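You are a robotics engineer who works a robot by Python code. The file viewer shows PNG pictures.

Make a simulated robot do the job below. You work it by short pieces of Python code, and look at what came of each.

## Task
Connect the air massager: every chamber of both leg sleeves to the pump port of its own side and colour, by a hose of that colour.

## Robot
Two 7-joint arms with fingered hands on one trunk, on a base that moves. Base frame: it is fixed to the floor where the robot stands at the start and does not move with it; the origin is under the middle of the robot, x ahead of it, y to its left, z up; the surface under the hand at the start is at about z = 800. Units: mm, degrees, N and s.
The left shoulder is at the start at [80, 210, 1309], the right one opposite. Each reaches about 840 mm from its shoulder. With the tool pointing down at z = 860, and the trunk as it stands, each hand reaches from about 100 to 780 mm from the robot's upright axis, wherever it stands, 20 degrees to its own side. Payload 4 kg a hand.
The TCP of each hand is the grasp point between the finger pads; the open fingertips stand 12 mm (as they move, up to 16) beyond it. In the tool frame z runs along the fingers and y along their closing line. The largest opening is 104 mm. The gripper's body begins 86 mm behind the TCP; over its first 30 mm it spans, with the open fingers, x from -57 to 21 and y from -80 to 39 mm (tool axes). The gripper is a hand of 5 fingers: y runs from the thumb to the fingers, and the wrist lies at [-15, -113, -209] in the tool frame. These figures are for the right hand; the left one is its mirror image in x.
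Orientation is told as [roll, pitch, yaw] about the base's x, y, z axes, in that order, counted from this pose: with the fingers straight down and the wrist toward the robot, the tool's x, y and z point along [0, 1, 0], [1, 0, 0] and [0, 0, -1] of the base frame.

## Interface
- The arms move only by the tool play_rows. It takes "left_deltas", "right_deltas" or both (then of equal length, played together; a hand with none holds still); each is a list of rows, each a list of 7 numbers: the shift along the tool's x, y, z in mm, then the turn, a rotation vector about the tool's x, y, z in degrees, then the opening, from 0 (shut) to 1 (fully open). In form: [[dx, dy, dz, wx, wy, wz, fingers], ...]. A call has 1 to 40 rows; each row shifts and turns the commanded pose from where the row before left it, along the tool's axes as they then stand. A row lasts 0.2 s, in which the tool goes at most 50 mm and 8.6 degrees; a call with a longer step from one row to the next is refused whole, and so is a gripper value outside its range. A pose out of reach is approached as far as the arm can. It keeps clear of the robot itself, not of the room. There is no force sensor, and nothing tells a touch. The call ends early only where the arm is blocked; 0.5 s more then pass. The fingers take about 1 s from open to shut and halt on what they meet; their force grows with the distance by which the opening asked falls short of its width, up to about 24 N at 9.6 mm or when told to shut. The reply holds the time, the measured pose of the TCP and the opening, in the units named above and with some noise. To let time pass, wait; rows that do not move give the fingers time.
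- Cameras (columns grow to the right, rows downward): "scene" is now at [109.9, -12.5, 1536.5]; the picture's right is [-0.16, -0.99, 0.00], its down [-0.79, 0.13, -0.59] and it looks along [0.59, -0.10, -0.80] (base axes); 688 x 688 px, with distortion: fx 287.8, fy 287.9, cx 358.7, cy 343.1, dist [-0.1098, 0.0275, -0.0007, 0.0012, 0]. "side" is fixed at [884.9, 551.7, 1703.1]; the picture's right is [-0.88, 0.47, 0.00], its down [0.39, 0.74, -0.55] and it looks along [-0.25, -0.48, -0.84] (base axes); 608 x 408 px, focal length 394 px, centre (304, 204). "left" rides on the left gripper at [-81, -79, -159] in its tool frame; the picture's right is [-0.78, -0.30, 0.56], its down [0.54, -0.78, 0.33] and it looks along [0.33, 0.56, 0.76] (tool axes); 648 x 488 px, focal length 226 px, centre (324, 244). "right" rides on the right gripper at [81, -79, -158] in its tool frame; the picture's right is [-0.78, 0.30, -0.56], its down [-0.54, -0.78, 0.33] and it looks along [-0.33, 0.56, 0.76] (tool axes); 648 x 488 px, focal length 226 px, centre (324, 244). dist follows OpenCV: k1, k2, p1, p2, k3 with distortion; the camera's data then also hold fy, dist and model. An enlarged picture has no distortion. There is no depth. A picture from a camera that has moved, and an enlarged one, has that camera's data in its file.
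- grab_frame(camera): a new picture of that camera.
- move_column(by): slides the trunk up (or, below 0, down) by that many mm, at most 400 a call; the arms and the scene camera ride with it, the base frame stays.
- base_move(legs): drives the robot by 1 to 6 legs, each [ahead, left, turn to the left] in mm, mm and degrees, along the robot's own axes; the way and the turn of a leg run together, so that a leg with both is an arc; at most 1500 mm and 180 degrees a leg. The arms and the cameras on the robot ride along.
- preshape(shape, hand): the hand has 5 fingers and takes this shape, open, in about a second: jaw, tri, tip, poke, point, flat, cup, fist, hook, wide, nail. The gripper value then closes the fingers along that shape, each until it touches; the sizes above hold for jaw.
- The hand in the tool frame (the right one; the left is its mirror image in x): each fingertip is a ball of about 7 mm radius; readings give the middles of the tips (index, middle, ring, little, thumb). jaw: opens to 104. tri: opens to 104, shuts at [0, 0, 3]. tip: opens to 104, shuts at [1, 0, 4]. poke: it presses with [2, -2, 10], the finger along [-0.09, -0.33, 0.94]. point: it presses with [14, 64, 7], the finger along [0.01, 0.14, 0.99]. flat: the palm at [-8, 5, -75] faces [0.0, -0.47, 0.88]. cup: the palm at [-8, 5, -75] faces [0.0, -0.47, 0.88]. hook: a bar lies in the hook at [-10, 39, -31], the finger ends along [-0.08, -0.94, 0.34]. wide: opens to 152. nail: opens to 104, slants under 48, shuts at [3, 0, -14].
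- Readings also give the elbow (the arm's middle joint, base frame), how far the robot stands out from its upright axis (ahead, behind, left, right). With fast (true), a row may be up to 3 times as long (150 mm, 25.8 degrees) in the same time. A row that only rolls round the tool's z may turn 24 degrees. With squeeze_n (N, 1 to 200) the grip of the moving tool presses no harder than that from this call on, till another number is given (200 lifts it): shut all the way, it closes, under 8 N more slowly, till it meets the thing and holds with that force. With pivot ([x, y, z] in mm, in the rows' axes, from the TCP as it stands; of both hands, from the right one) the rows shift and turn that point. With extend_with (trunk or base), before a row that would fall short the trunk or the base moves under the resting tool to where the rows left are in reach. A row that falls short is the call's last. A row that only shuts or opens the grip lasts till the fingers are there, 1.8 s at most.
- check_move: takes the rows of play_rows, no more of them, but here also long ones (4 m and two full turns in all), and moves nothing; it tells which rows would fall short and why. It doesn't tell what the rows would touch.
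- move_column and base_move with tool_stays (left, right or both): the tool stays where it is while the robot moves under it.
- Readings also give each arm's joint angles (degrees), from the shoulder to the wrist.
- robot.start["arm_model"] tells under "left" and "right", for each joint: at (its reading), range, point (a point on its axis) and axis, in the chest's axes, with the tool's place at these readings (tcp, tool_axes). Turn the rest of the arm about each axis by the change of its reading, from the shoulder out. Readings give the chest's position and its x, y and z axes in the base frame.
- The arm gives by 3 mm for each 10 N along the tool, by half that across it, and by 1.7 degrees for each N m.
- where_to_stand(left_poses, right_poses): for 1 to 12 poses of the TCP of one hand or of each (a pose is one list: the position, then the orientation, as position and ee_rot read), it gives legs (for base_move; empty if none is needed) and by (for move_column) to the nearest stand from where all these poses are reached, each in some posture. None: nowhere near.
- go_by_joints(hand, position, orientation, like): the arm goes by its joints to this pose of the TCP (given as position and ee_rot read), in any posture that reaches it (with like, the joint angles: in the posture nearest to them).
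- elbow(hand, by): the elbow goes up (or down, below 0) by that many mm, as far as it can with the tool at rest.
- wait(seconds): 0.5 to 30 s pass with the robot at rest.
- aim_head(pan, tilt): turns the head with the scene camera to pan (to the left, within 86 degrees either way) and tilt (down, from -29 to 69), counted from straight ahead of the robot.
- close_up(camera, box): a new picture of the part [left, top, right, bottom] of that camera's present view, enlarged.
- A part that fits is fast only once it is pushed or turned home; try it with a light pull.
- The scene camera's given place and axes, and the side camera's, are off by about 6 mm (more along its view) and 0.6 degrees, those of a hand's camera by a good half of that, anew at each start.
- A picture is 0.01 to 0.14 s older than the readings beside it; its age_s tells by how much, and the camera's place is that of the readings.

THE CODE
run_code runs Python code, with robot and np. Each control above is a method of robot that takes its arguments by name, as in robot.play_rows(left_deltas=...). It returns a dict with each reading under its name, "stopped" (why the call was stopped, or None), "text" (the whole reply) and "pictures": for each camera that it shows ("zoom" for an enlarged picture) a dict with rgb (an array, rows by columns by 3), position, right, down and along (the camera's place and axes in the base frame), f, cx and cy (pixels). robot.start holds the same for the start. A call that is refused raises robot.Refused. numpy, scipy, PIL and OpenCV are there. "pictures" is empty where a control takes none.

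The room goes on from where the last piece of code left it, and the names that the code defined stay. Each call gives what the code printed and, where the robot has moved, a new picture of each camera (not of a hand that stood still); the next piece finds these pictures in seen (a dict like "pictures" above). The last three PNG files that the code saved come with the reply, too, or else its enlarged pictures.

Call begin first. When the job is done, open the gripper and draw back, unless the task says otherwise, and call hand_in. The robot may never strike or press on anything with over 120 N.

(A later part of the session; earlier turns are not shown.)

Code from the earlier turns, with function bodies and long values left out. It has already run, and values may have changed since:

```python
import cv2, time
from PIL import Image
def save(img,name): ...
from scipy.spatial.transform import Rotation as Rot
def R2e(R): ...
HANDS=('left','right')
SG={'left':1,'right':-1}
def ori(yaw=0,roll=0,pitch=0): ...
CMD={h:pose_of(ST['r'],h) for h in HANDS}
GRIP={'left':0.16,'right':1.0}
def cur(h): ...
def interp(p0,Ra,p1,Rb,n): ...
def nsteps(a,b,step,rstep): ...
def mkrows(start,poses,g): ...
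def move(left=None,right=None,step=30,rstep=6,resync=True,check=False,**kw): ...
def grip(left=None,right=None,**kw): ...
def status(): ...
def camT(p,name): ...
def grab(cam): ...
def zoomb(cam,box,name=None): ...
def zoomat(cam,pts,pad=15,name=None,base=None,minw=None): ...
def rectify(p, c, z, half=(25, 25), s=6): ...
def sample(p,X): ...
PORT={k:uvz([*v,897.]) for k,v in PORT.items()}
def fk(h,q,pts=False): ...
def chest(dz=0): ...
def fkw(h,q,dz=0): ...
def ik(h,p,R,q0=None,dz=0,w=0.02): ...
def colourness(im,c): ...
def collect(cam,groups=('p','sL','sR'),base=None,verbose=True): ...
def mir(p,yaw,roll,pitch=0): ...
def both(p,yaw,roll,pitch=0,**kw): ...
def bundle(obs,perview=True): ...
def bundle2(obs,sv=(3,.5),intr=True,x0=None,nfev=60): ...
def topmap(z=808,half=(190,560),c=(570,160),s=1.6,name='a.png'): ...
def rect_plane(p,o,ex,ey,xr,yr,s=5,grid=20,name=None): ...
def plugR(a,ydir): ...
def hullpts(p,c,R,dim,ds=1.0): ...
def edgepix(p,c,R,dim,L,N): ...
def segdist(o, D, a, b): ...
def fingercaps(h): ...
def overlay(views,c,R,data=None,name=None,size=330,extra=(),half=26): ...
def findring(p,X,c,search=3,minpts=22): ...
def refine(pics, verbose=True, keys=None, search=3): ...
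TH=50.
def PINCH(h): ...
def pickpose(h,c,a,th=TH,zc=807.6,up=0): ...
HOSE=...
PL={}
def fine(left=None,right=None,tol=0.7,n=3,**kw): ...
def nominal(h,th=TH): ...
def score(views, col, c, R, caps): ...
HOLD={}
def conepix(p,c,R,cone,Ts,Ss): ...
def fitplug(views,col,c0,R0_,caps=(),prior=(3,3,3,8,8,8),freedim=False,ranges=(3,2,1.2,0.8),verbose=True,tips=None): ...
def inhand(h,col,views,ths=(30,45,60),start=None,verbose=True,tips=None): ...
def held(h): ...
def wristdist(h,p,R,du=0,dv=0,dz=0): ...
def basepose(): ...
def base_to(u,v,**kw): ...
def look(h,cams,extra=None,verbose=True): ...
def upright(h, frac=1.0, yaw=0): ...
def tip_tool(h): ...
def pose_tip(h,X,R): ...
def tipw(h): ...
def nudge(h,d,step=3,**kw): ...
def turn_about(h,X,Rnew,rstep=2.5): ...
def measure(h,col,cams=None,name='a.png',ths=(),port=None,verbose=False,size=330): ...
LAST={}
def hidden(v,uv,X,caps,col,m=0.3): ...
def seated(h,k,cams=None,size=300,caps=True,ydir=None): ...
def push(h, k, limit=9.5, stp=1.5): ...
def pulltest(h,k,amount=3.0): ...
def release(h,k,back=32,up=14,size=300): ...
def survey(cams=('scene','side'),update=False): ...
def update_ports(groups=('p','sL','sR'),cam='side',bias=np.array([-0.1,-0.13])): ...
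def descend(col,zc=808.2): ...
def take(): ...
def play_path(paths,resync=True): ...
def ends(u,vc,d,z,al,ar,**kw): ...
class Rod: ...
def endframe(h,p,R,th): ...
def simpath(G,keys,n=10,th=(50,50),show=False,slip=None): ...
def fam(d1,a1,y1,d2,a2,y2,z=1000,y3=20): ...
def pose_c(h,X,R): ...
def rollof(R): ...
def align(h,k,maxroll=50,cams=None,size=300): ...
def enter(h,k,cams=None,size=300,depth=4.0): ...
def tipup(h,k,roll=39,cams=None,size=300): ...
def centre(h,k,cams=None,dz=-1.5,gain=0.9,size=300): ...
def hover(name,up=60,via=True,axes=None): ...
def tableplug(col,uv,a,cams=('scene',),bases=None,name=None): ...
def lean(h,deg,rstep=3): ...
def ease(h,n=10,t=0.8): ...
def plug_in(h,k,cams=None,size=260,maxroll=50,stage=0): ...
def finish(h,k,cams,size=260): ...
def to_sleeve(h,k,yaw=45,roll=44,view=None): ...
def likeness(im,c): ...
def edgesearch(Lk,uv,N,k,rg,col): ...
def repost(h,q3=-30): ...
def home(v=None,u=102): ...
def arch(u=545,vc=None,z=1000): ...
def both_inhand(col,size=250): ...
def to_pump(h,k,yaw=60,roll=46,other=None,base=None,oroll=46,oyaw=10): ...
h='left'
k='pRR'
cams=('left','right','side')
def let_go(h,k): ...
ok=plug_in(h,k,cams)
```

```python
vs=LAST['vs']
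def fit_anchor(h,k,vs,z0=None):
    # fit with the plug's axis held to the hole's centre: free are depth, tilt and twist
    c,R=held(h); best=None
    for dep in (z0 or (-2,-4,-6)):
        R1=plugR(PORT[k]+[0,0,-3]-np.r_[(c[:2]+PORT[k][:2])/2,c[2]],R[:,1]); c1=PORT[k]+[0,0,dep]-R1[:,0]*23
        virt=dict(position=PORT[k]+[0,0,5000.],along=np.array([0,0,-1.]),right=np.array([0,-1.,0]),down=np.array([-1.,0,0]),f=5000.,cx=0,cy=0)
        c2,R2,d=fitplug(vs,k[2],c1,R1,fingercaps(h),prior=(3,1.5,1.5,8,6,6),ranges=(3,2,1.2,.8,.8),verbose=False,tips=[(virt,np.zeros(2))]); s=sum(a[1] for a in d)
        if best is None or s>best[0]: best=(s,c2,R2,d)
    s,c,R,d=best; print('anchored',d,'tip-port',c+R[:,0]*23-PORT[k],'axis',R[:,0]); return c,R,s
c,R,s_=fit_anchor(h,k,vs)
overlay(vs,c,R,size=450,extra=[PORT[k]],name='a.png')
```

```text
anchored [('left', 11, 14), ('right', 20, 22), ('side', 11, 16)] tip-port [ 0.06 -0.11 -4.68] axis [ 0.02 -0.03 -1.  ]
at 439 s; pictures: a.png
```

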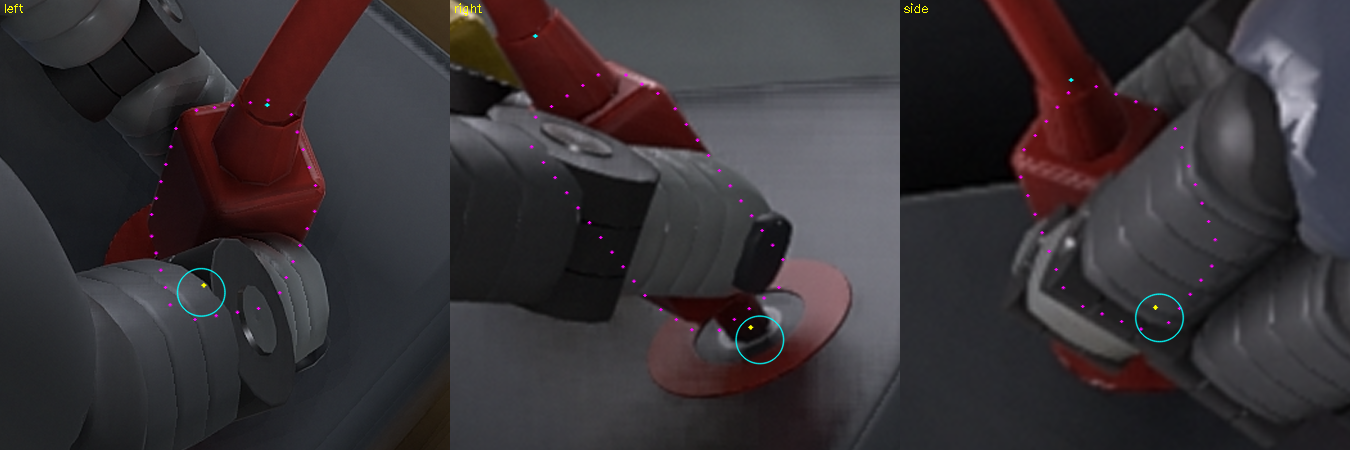

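```python
def measure(h,col,cams=None,name='a.png',ths=(),port=None,verbose=False,size=330):
    vs=look(h,cams or (h,'left' if h=='right' else 'right','scene','side'),verbose=verbose); LAST['vs']=vs
    caps=fingercaps(h); best=None; p,Rt=cur(h)
    for c0,R0_ in ([held(h)] if h in HOLD else [])+[nominal(h,t) for t in ths]:
        c,R,d=fitplug(vs,col,c0,R0_,caps,prior=(4,1.5,4,6,12,6),ranges=(4,3,2,1.2,.8,.8),verbose=False); s=sum(a[1] for a in d)
        if best is None or s>best[0]: best=(s,c,R,d)
    s,c,R,d=best; HOLD[h]=(Rt.T@(c-p),Rt.T@R); tag=''
    if port:
        e=tipw(h)-PORT[port]
        if e[2]<-2.5 and 1.0<np.linalg.norm(e[:2])<4.5:
            c2,R2,s2=fit_anchor(h,port,vs,z0=(e[2],e[2]+1.5))
            if s2>=0.88*s: c,R=c2,R2; HOLD[h]=(Rt.T@(c-p),Rt.T@R); tag='(anchored)'
    a=HOLD[h][1][:,0]
    print(h,[x[1] for x in d],tag,'c_tool',HOLD[h][0].round(1),'theta',np.degrees(np.arctan2(a[2],a[0]*SG[h])).round(1),'axis',R[:,0],*(('tip-port',(tipw(h)-PORT[port]).round(1),'cmd-cur',(CMD[h][0]-p).round(1)) if port else ()))
    return overlay(vs,c,R,name=name,size=size,extra=[PORT[port]] if port else [])
p,Rt=cur(h); HOLD[h]=(Rt.T@(c-p),Rt.T@R)
nudge(h,[1.0,0.6,-1.0],step=1)
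ok=plug_in(h,k,cams,stage=2); print(ok)
if ok: let_go(h,k)
```

```text
anchored [('left', 7, 12), ('right', 21, 23), ('side', 12, 17)] tip-port [-0.   -0.11 -4.46] axis [ 0.01 -0.04 -1.  ]
left [12, 24, 10]  c_tool [-0.4 -0.6  5.7] theta 44.3 axis [-0.02 -0.07 -1.  ] tip-port [-0.9 -1.4 -4.9] cmd-cur [-1.7 -1.3 -1.8]
anchored [('left', 8, 13), ('right', 18, 19), ('side', 4, 7)] tip-port [-0.12  0.01 -5.35] axis [-0.05  0.01 -1.  ]
left [8, 14, 11] (anchored) c_tool [0.4 0.6 6.4] theta 46.7 axis [-0.05  0.01 -1.  ] tip-port [-0.1  0.  -5.3] cmd-cur [-3.  -0.8 -2.4]
need 4.7 e0 -2.4 [(0.3, -3.6), (0.6, -4.8), (1.9, -5.0), (2.9, -5.5), (3.3, -6.6), (2.9, -8.5), (3.4, -9.5), (6.4, -8.0), (6.6, -9.3), (6.8, -10.6)]
pRR [('left', 7, 8), ('right', 15, 16), ('side', 4, 5)] tip-port [ -0.1   -0.6  -11.65] tilt 1.9 cur z 900.5 cmd-cur [ -3.14  -1.6  -10.56]
True
pull: hand rose 0.5 cmd-cur [-0.94 -0.49  4.  ]
pRR [('right', 38, 45), ('scene', 0, 0), ('side', 18, 21)] tip-port [-0.23 -2.35 -9.92] tilt 3.4 cur z 913.9 cmd-cur [0. 0. 0.]
at 454 s; pictures: scene, left, side, a.png
```

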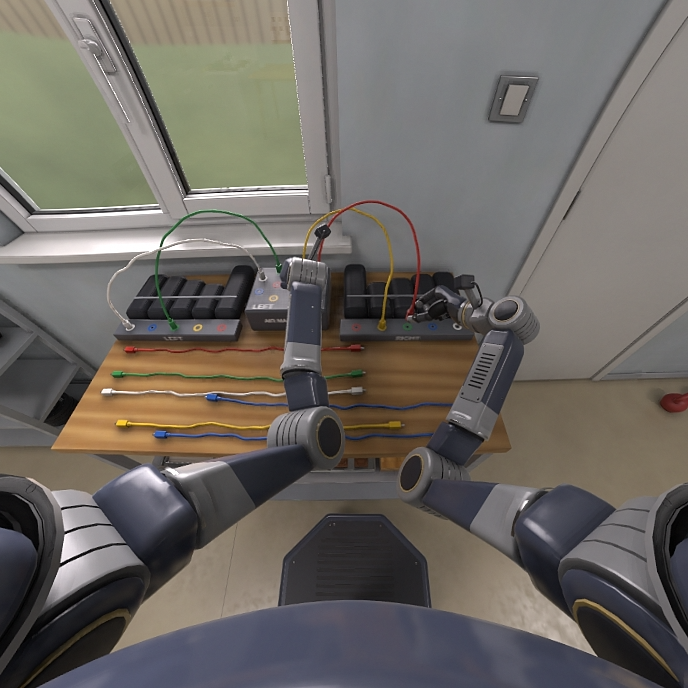

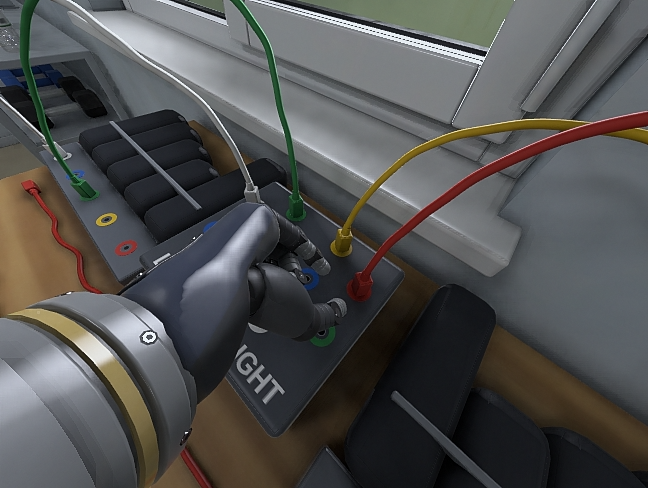

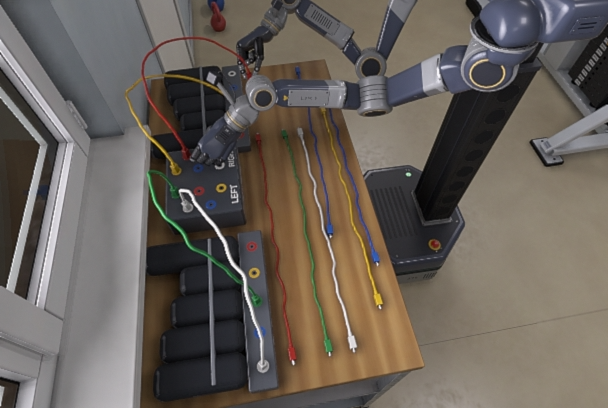

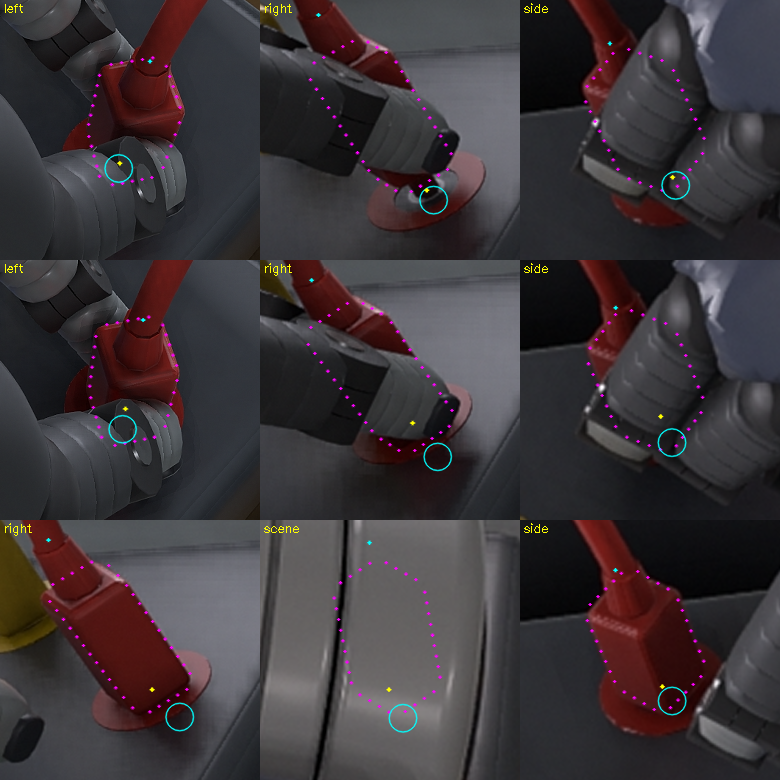

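```python
def to_sleeve(h,k,yaw=55,roll=45,view=None):
    o='left' if h=='right' else 'right'; s=SG[h]; p,Rt=cur(o)
    move(**{o:(np.array([max(p[0]-110,660),p[1],max(p[2]+25,935)]),Rt)},step=15)
    vp=np.array(view if view is not None else [645,PORT[k][1]-s*270,900],float)
    move(**{o:(vp+[0,0,40],ori(0,s*45))},step=20); move(**{o:(vp,ori(0,s*45))},step=20)
    update_ports(('sL' if h=='left' else 'sR',))
    move(**{h:(np.array([650,PORT[k][1]+s*10,920]),ori(s*yaw,-s*roll))},step=14,rstep=5)
    move(**{h:(PORT[k]+[-8,0,60],ori(s*yaw,-s*roll))},step=12,rstep=4)
    return measure(h,k[2],port=k,ths=(20,35,50),size=300)
h='right';k='sRR'
im=to_sleeve(h,k,yaw=58); status()
```

```text
sR 4 shift [-0.38 -0.24  0.11] res 0.06
off target right [2.8  0.51 1.43] 0.3
[]
right [9, 24, 0, 38]  c_tool [-2.   2.5  5.9] theta 50.1 axis [ 0.04  0.11 -0.99] tip-port [-0.6  2.5 33. ] cmd-cur [0. 0. 0.]
left [645.53 245.18 900.8 ] rpy [-44.9  -0.2   0. ] w 24.0 q [1.2, 38.1, 48.9, 79.8, 28.5, -101.3, -20.8] elbow [354.81 178.16 943.6 ]
right [724.59 -25.33 890.8 ] rpy [ 45.3   0.1 -58.1] w 5.5 q [-62.6, 37.6, 48.5, 77.8, -56.5, -54.3, 93.5] elbow [242.77 -71.16 941.4 ]
chest [ 102.13  -18.55 1188.5 ] t 464.1
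at 464 s; pictures: scene, right, left, side, a.png
```

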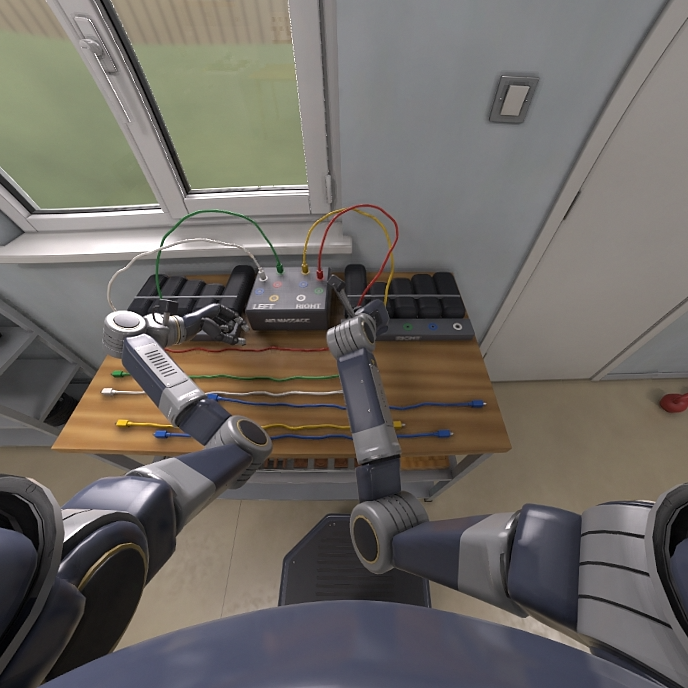

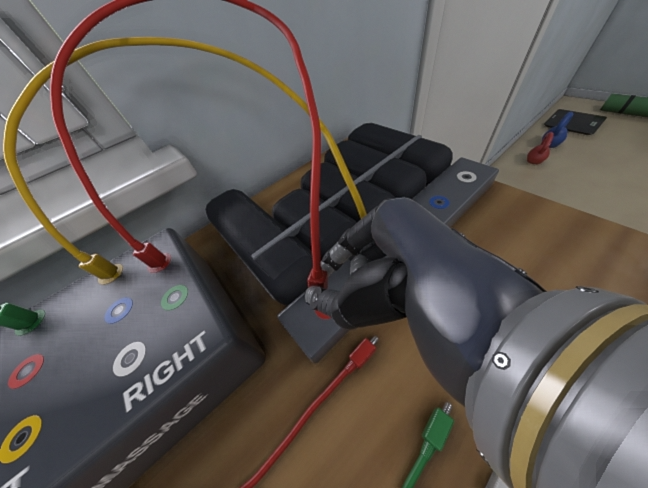

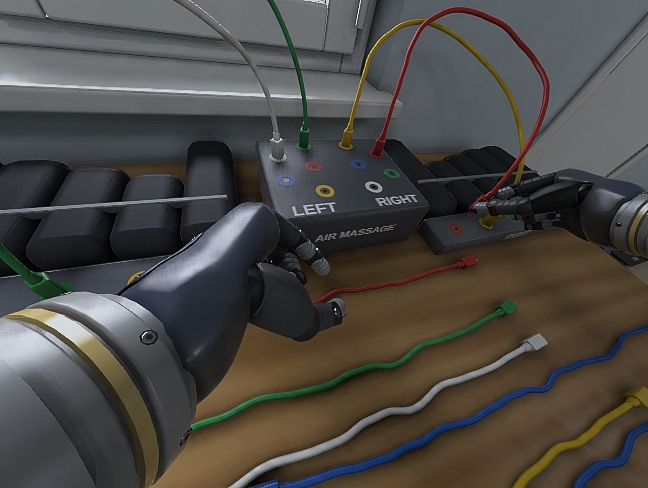

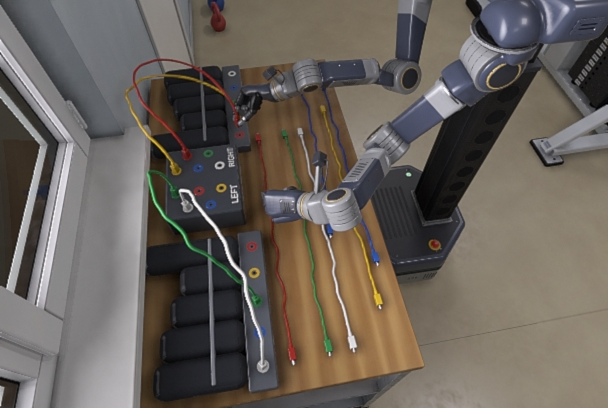

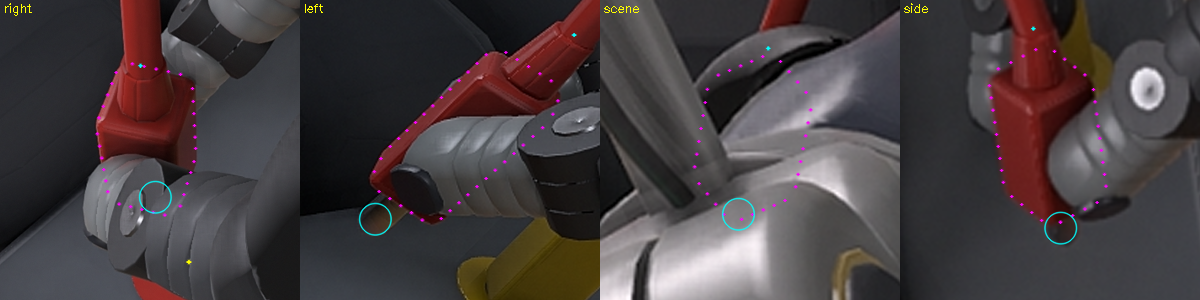

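```python
cams=('right','left','side')
ok=plug_in(h,k,cams); print(ok)
if ok: let_go(h,k)
```

```text
hand [ 39.92  -4.2  -57.91]
right [8, 17, 25]  c_tool [-1.8  1.6  5.3] theta 50.5 axis [-0.02  0.05 -1.  ] tip-port [-1.   2.6  8.4] cmd-cur [0. 0. 0.]
right [8, 14, 14]  c_tool [-2.3  1.5  5.6] theta 50.2 axis [-0.03  0.06 -1.  ] tip-port [-0.2 -1.5  2.2] cmd-cur [-0.2  1.8 -0.2]
right [9, 15, 15]  c_tool [-2.9  1.2  5.1] theta 49.6 axis [-0.04  0.05 -1.  ] tip-port [-0.8  0.7  1.8] cmd-cur [-0.5  0.8  0.4]
right [6, 17, 17]  c_tool [-2.8  0.7  6.9] theta 49.9 axis [ 0.   -0.01 -1.  ] tip-port [ 0.3 -2.2  2.4] cmd-cur [ 1.1  2.6 -0.9]
not aligned
False
at 479 s; pictures: scene, right, side, a.png
```

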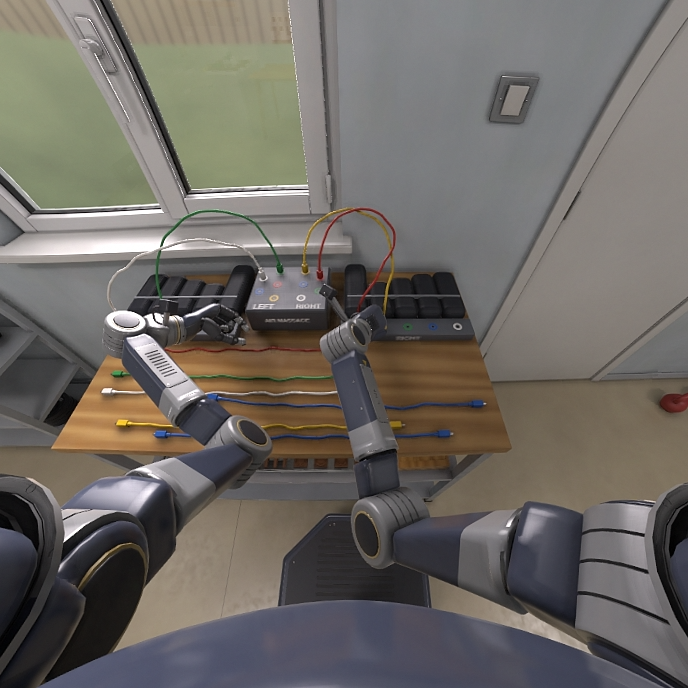

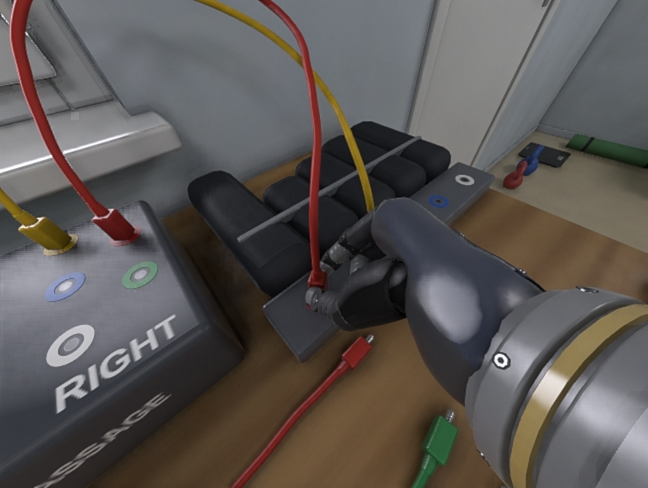

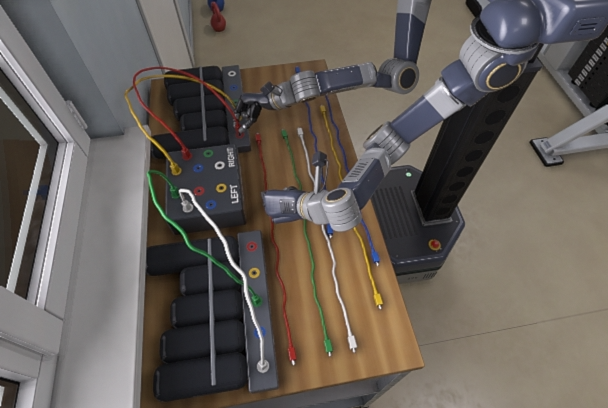

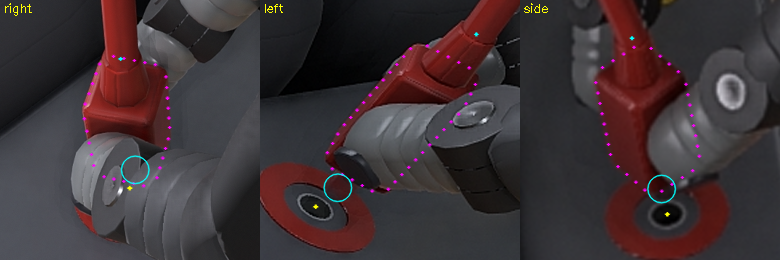

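```python
def align(h,k,maxroll=50,cams=None,size=300):
    col=k[2]; ims=[]
    Rn=upright(h,1.0); ex=rollof(Rn)-maxroll
    if ex>0: Rn=Rot.from_rotvec(Rn[:,1]*np.radians(ex*SG[h])).as_matrix()@Rn
    print('hand',R2e(Rn))
    move(**{h:pose_tip(h,PORT[k]+[0,0,9],Rn)},step=5,rstep=2.5)
    ims.append(measure(h,col,port=k,cams=cams,size=size))
    for i in range(5):
        d=PORT[k]+[0,0,2.8]-tipw(h); d[:2]*=0.75 if i==0 else 0.55
        if i: d[2]=min(d[2],0) if d[2]<1.5 else d[2]
        nudge(h,d,step=2); im=measure(h,col,port=k,cams=cams,size=size)
        if np.linalg.norm((tipw(h)-PORT[k])[:2])<1.2: break
    return np.concatenate([ims[0],im],0)
def enter(h,k,cams=None,size=300,depth=4.0):
    d=PORT[k]-tipw(h); need=-d[2]+depth; z0=cur(h)[0][2]
    nudge(h,[d[0]*.45,d[1]*.45,-(need-1.5)],step=1.6)
    for i in range(5):
        if z0-cur(h)[0][2]>need-0.6 or (CMD[h][0]-cur(h)[0])[2]<-3.5: break
        nudge(h,[0,0,-1.3],step=1.3)
    return measure(h,k[2],port=k,cams=cams,size=size)
nudge(h,[-0.1,1.1,0],step=2); measure(h,'R',port=k,cams=cams)
if np.linalg.norm((tipw(h)-PORT[k])[:2])<1.8:
    ok=plug_in(h,k,cams,stage=1); print(ok)
    if ok: let_go(h,k)
```

```text
right [6, 18, 16]  c_tool [-2.8  0.7  6.4] theta 49.9 axis [-0.   -0.01 -1.  ] tip-port [ 0.1 -0.1  2.5] cmd-cur [ 0.8  1.4 -0.6]
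anchored [('right', 8, 8), ('left', 8, 8), ('side', 17, 20)] tip-port [-0.13  0.16 -4.33] axis [-0.04  0.06 -1.  ]
right [8, 6, 19] (anchored) c_tool [-2.   1.9  4.9] theta 49.5 axis [-0.04  0.06 -1.  ] tip-port [-0.1  0.2 -4.3] cmd-cur [ 0.3  1.7 -2.7]
need 6.1 e0 -3.1 [(0.1, -4.5), (0.4, -5.7), (2.4, -5.2), (2.8, -6.3), (3.2, -7.4), (6.1, -6.0), (6.4, -7.2), (6.7, -8.4), (7.4, -9.2), (7.6, -10.5)]
sRR [('right', 7, 7), ('left', 11, 14), ('side', 13, 13)] tip-port [ -1.04  -0.01 -10.72] tilt 1.9 cur z 845.6 cmd-cur [  0.98  -0.09 -10.52]
True
pull: hand rose 1.7 cmd-cur [1.63 0.64 2.8 ]
sRR [('left', 28, 30), ('scene', 16, 19), ('side', 29, 29)] tip-port [  0.43   0.5  -10.06] tilt 3.3 cur z 860.7 cmd-cur [0. 0. 0.]
at 494 s; pictures: scene, right, side, a.png
```

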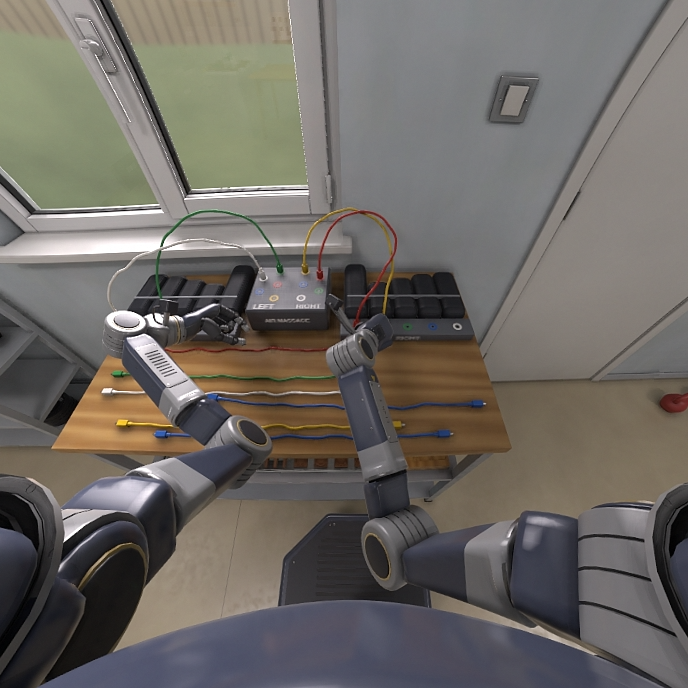

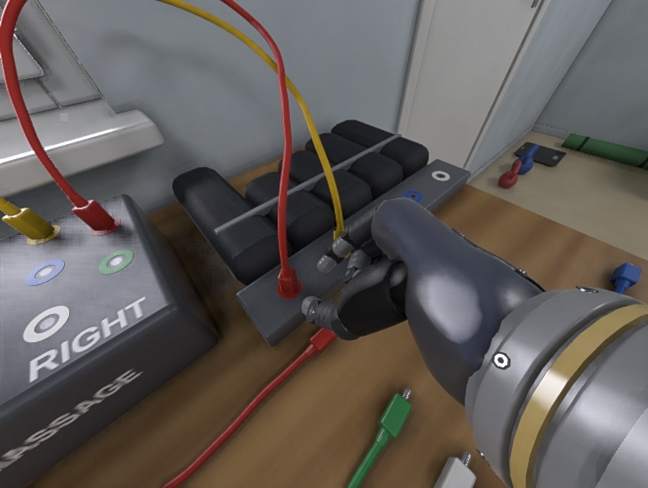

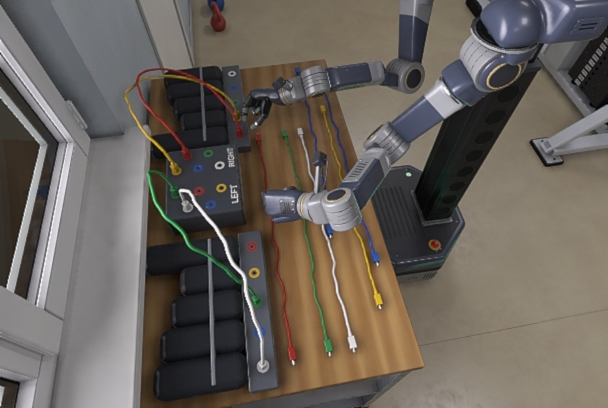

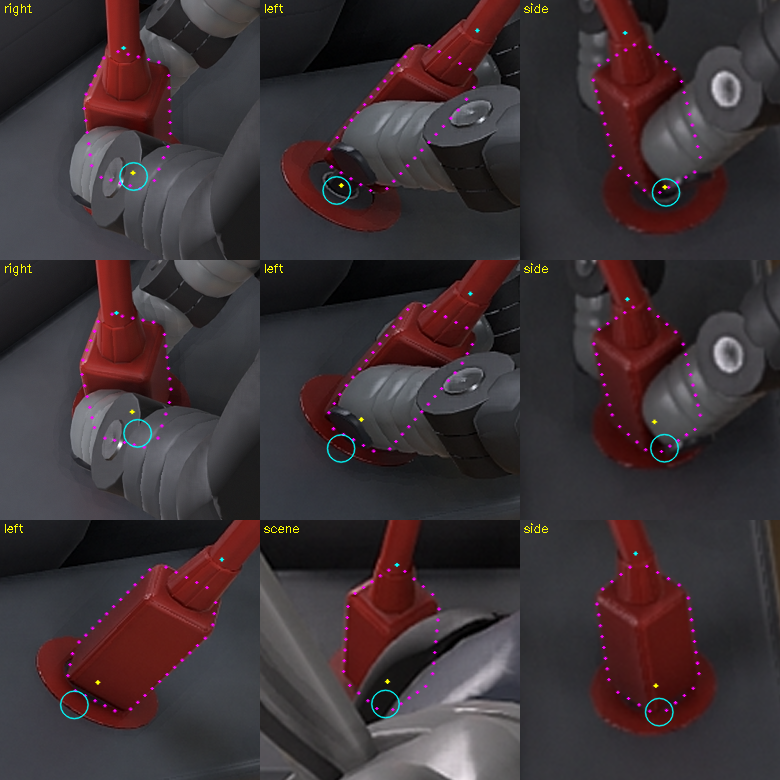

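```python
home(295)
b=grab('scene'); ims=[]
for h,uv in zip(HANDS,HOSE['RA']):
    c,R,vs=tableplug('R',uv,[0,SG[h],0],cams=(h,'side')); PL[h]=(c,R)
    z=zoomat('side',np.array([uv[0]+20,uv[1],820.]))
    ims.append(rect_plane(z,np.array([0,0,830.]),np.array([0,-1.,0]),np.array([-1.,0,0]),(-uv[1]-60,-uv[1]+60),(-770,-640),s=4.5,grid=10))
save(np.concatenate(ims,1),'a.png')
```

```text
off target left [-2.3  -1.72 -2.7 ] 0.1
[]
off target right [0.46 0.03 3.8 ] 0.4
[]
base [100.3 284.6   0.2]
plug R [668.2  609.79 807.34] [-0.02  1.    0.  ] [('left', 22, 25), ('side', 60, 62)]
plug R [676.66 -24.07 806.18] [ 0.04 -1.   -0.04] [('right', 51, 54), ('side', 33, 45)]
at 508 s; pictures: scene, right, left, side, a.png
```

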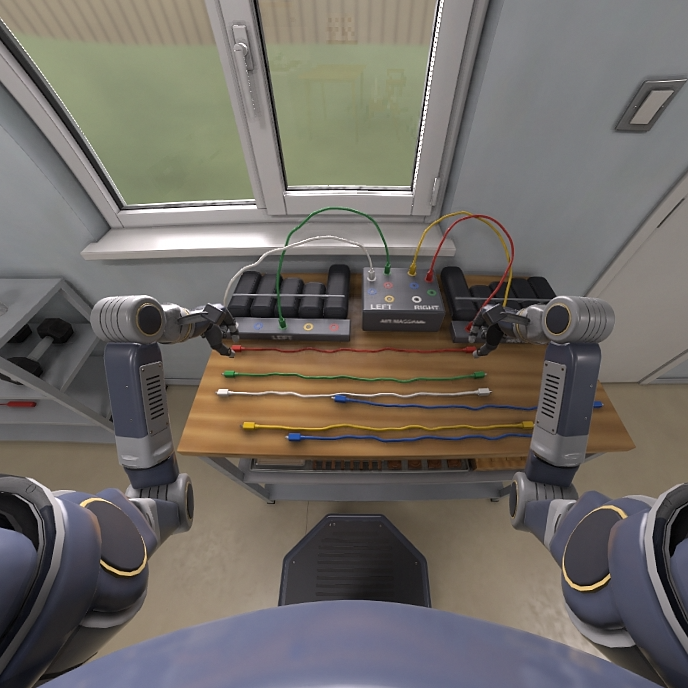

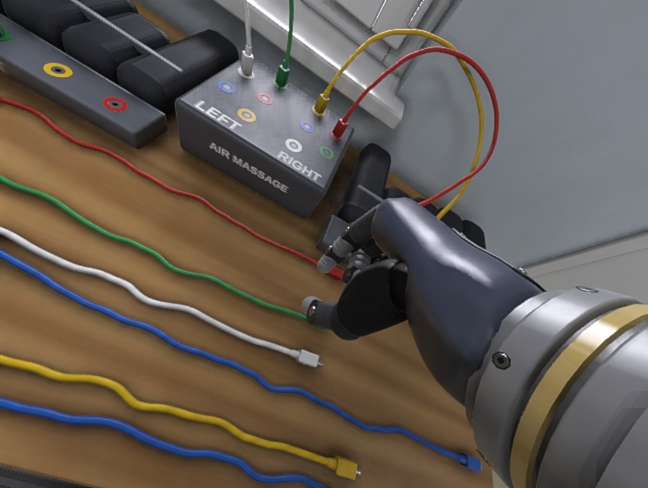

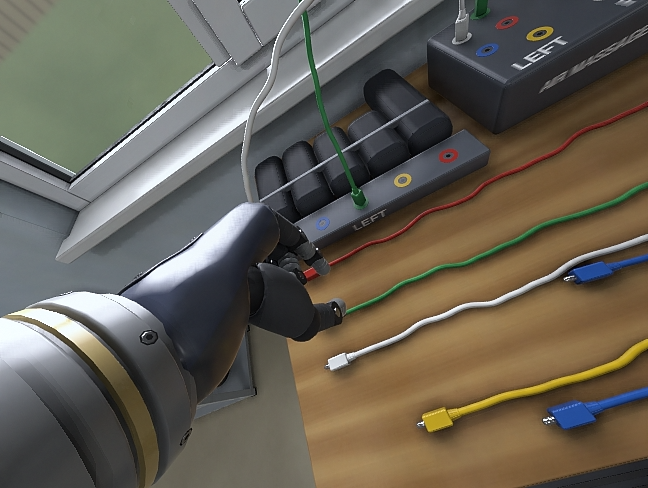

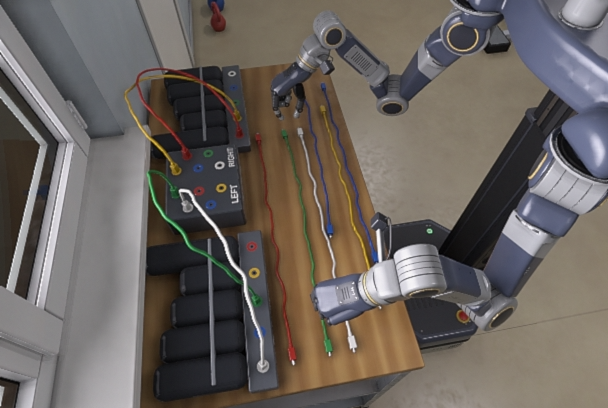

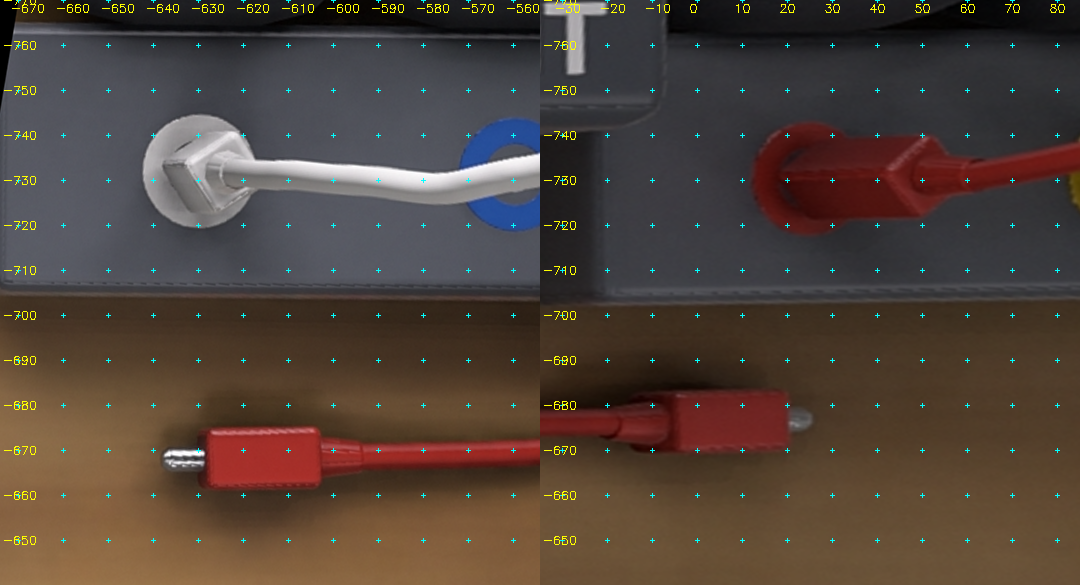

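```python
grip(left=0.02,right=0.02)
def ballpose(h,X,yaw=85,roll=30):
    R=ori(SG[h]*yaw,-SG[h]*roll); return np.array(X,float)-R@np.array([0,0,3.3]),R
tg=lambda ul,ur,z:dict(left=ballpose('left',(ul,609,z)),right=ballpose('right',(ur,-22,z)))
print(move(**tg(660,660,900),check=True)['text'].split('\n')[0])
move(**tg(660,660,900),step=20,rstep=6)
print(fine(**tg(688,692,845),step=10,n=3,tol=1))
print(fine(**tg(688,692.5,824),step=5,n=2,tol=1))
move(**tg(688,692.5,811),step=3); print(cur('left')[0],cur('right')[0])
i1=np.concatenate([zoomat('side',cur(h)[0])['rgb'] for h in HANDS],1)
move(**tg(650,650,811),step=3)
move(**tg(655,655,860),step=10); status(); save(i1,'a.png')
```

```text
every row is in reach
{'left': array([-1.9, -0.3,  0.1]), 'right': array([ 0.8, -0.5,  0.3])}
{'left': array([ 2.2,  0.6, -0.2]), 'right': array([-0.7,  0.1,  2. ])}
[686.09 609.97 813.5 ] [690.08 -22.03 813.8 ]
left [653.95 608.57 865.4 ] rpy [-30.   -0.3  85.1] w 2.1 q [26.2, 21.8, -31.0, 94.8, -26.5, -85.8, 95.9] elbow [257.94 543.93 905.3 ]
right [654.17 -24.45 864.2 ] rpy [ 30.   -0.2 -84.8] w 1.5 q [20.5, 20.5, -26.7, 95.6, -29.2, -87.0, 96.6] elbow [261.77  28.28 901.  ]
chest [ 101.6   281.79 1188.2 ] t 525.5
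at 526 s; pictures: scene, right, left, side, a.png
```

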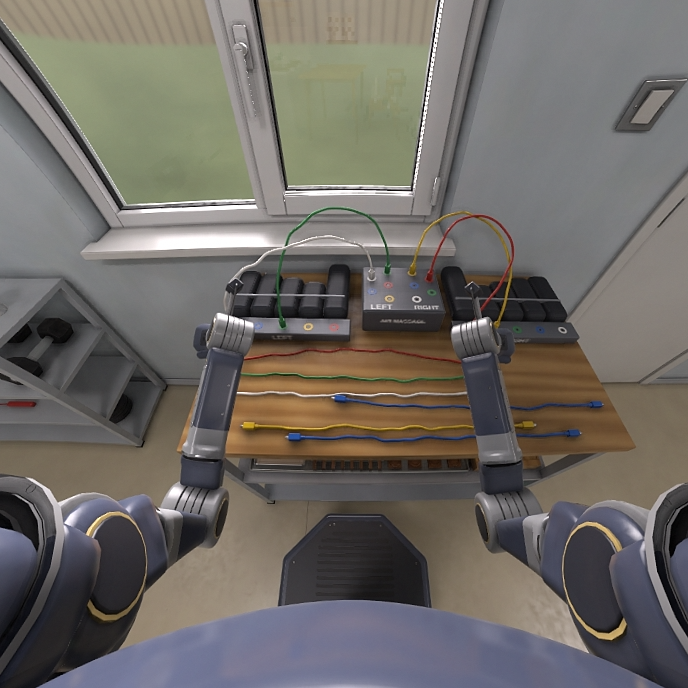

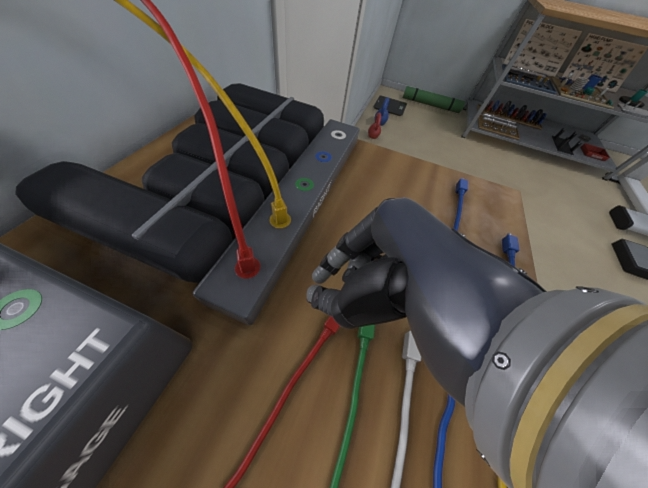

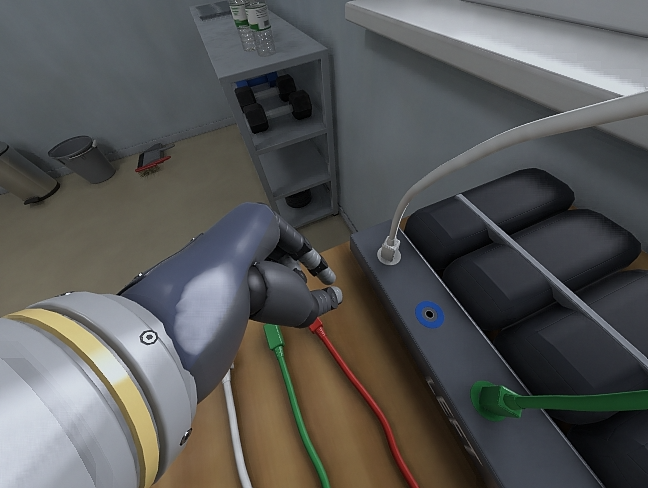

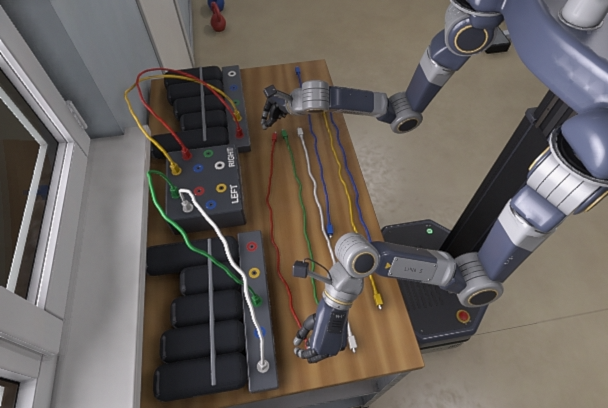

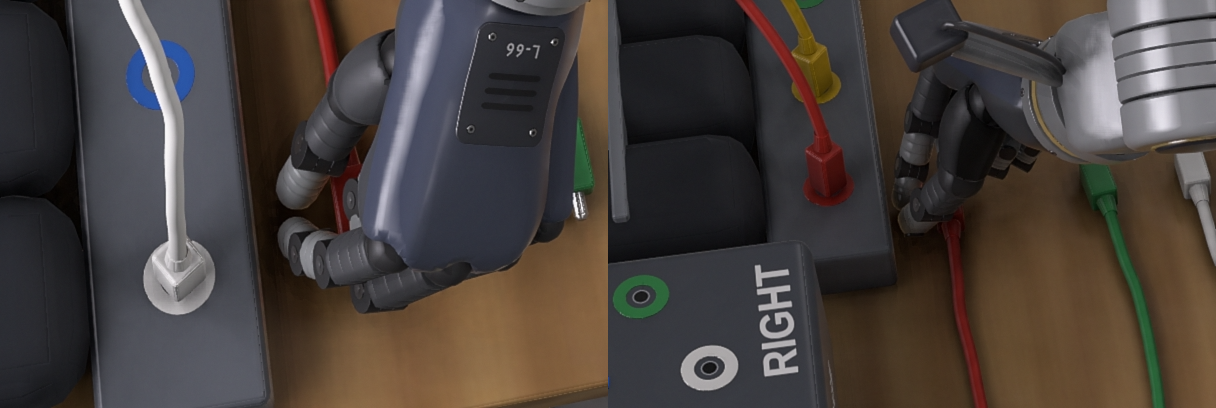

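```python
grip(left=0.19,right=0.19)
move(left=((580,600,960),ori(10,-10)),right=((580,-100,960),ori(-10,10)),step=25,rstep=7)
im=topmap(half=(150,540),c=(545,160),s=1.5)
```

```text
off target left [-0.23  1.92 -2.4 ] 0.4
[]
at 529 s; pictures: scene, right, left, side, a.png
```

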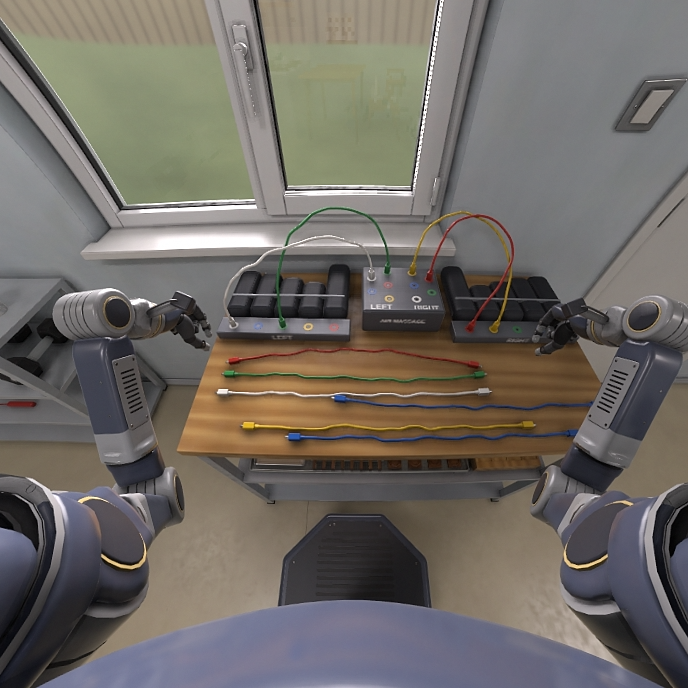

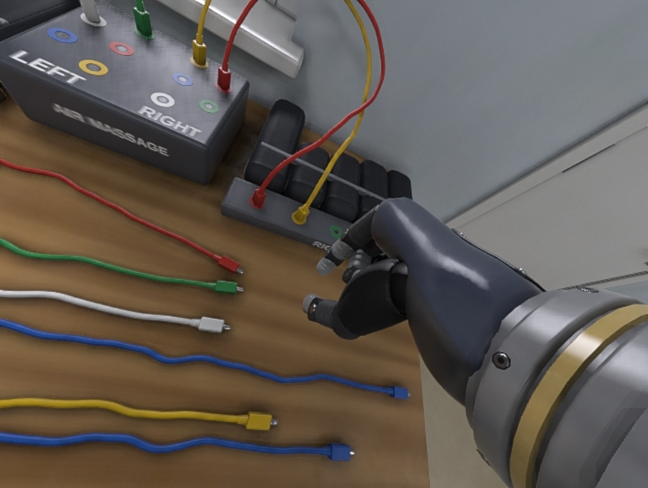

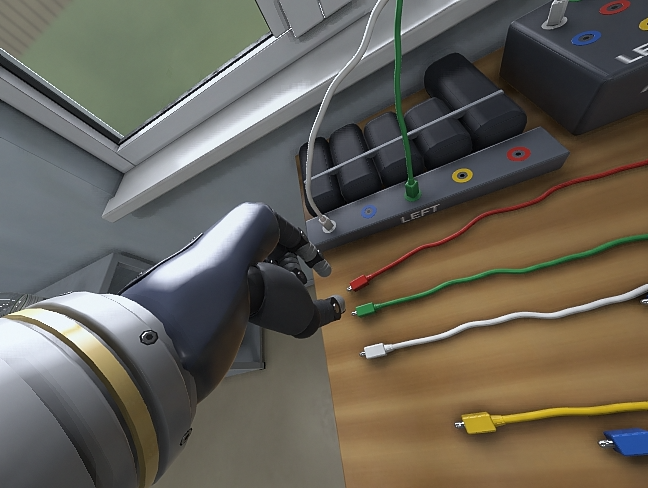

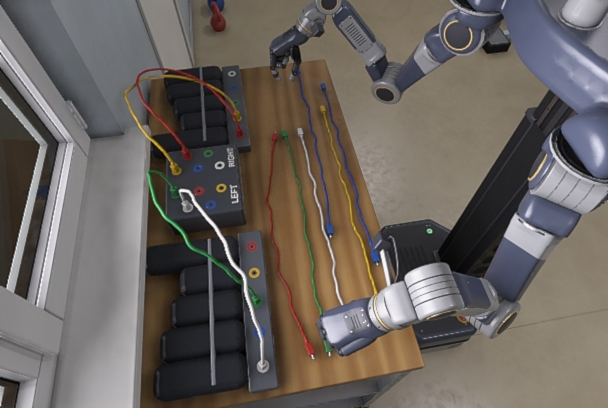

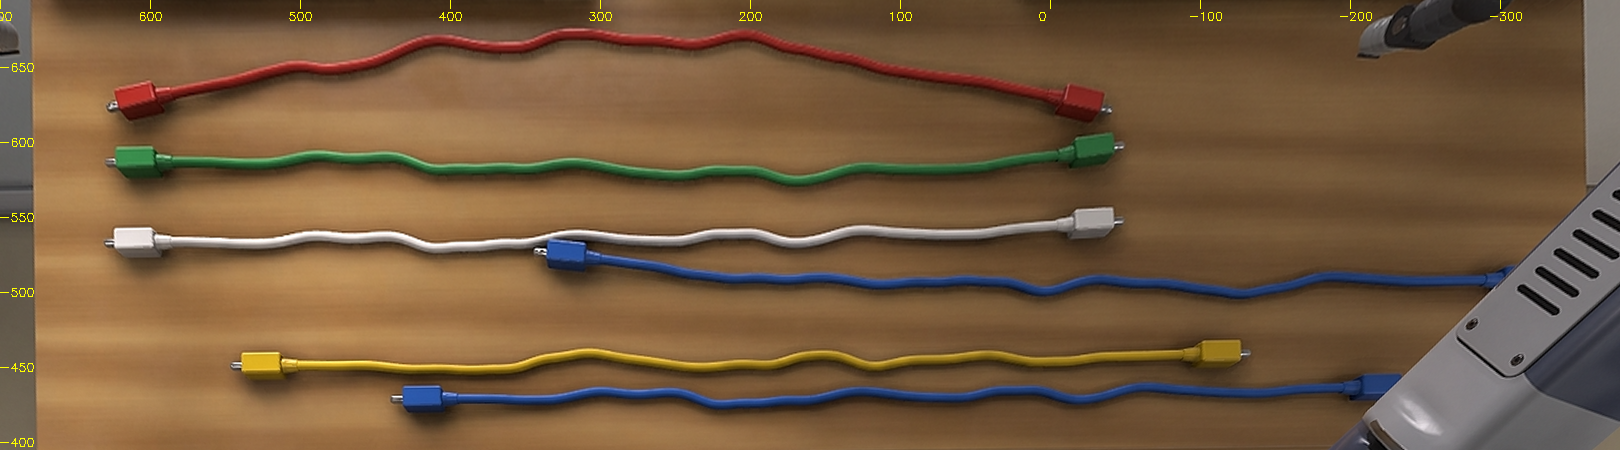

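```python
HOSE['RA']=((628,609),(626,-21))
im=hover('RA',axes={'left':[-.2,1,0],'right':[-.22,-1,0]})
grip(left=0.18,right=0.18)
i1=descend('R'); i2=take(); save(cv2.resize(np.concatenate([i1,i2],0),None,fx=.6,fy=.6,interpolation=cv2.INTER_AREA),'a.png')
```

```text
off target right [-3.34  2.33  2.41] 0.5
[]
plug R [628.06 609.53 806.03] [-0.23  0.97  0.  ] [('left', 59, 60)]
plug R [628.48 -22.65 804.26] [-0.23 -0.97  0.  ] [('right', 57, 59)]
off target left [ 3.04 -0.22 -4.09] 0.2
[]
plug R [628.11 609.7  806.49] [-0.24  0.97  0.02] [('left', 44, 44)]
plug R [628.19 -19.2  806.09] [-0.22 -0.98 -0.  ] [('right', 23, 23)]
{'left': array([-0.8, -0.2, -0.7]), 'right': array([ 0.6, -0.8,  0.3])}
left 11.3 [-0.8, 9.8, 3.5] [-0.6, -14.1, 1.4]
right 8.7 [1.4, 10.9, 3.9] [-1.0, -12.2, 2.1]
at 540 s; pictures: scene, right, left, side, a.png
```

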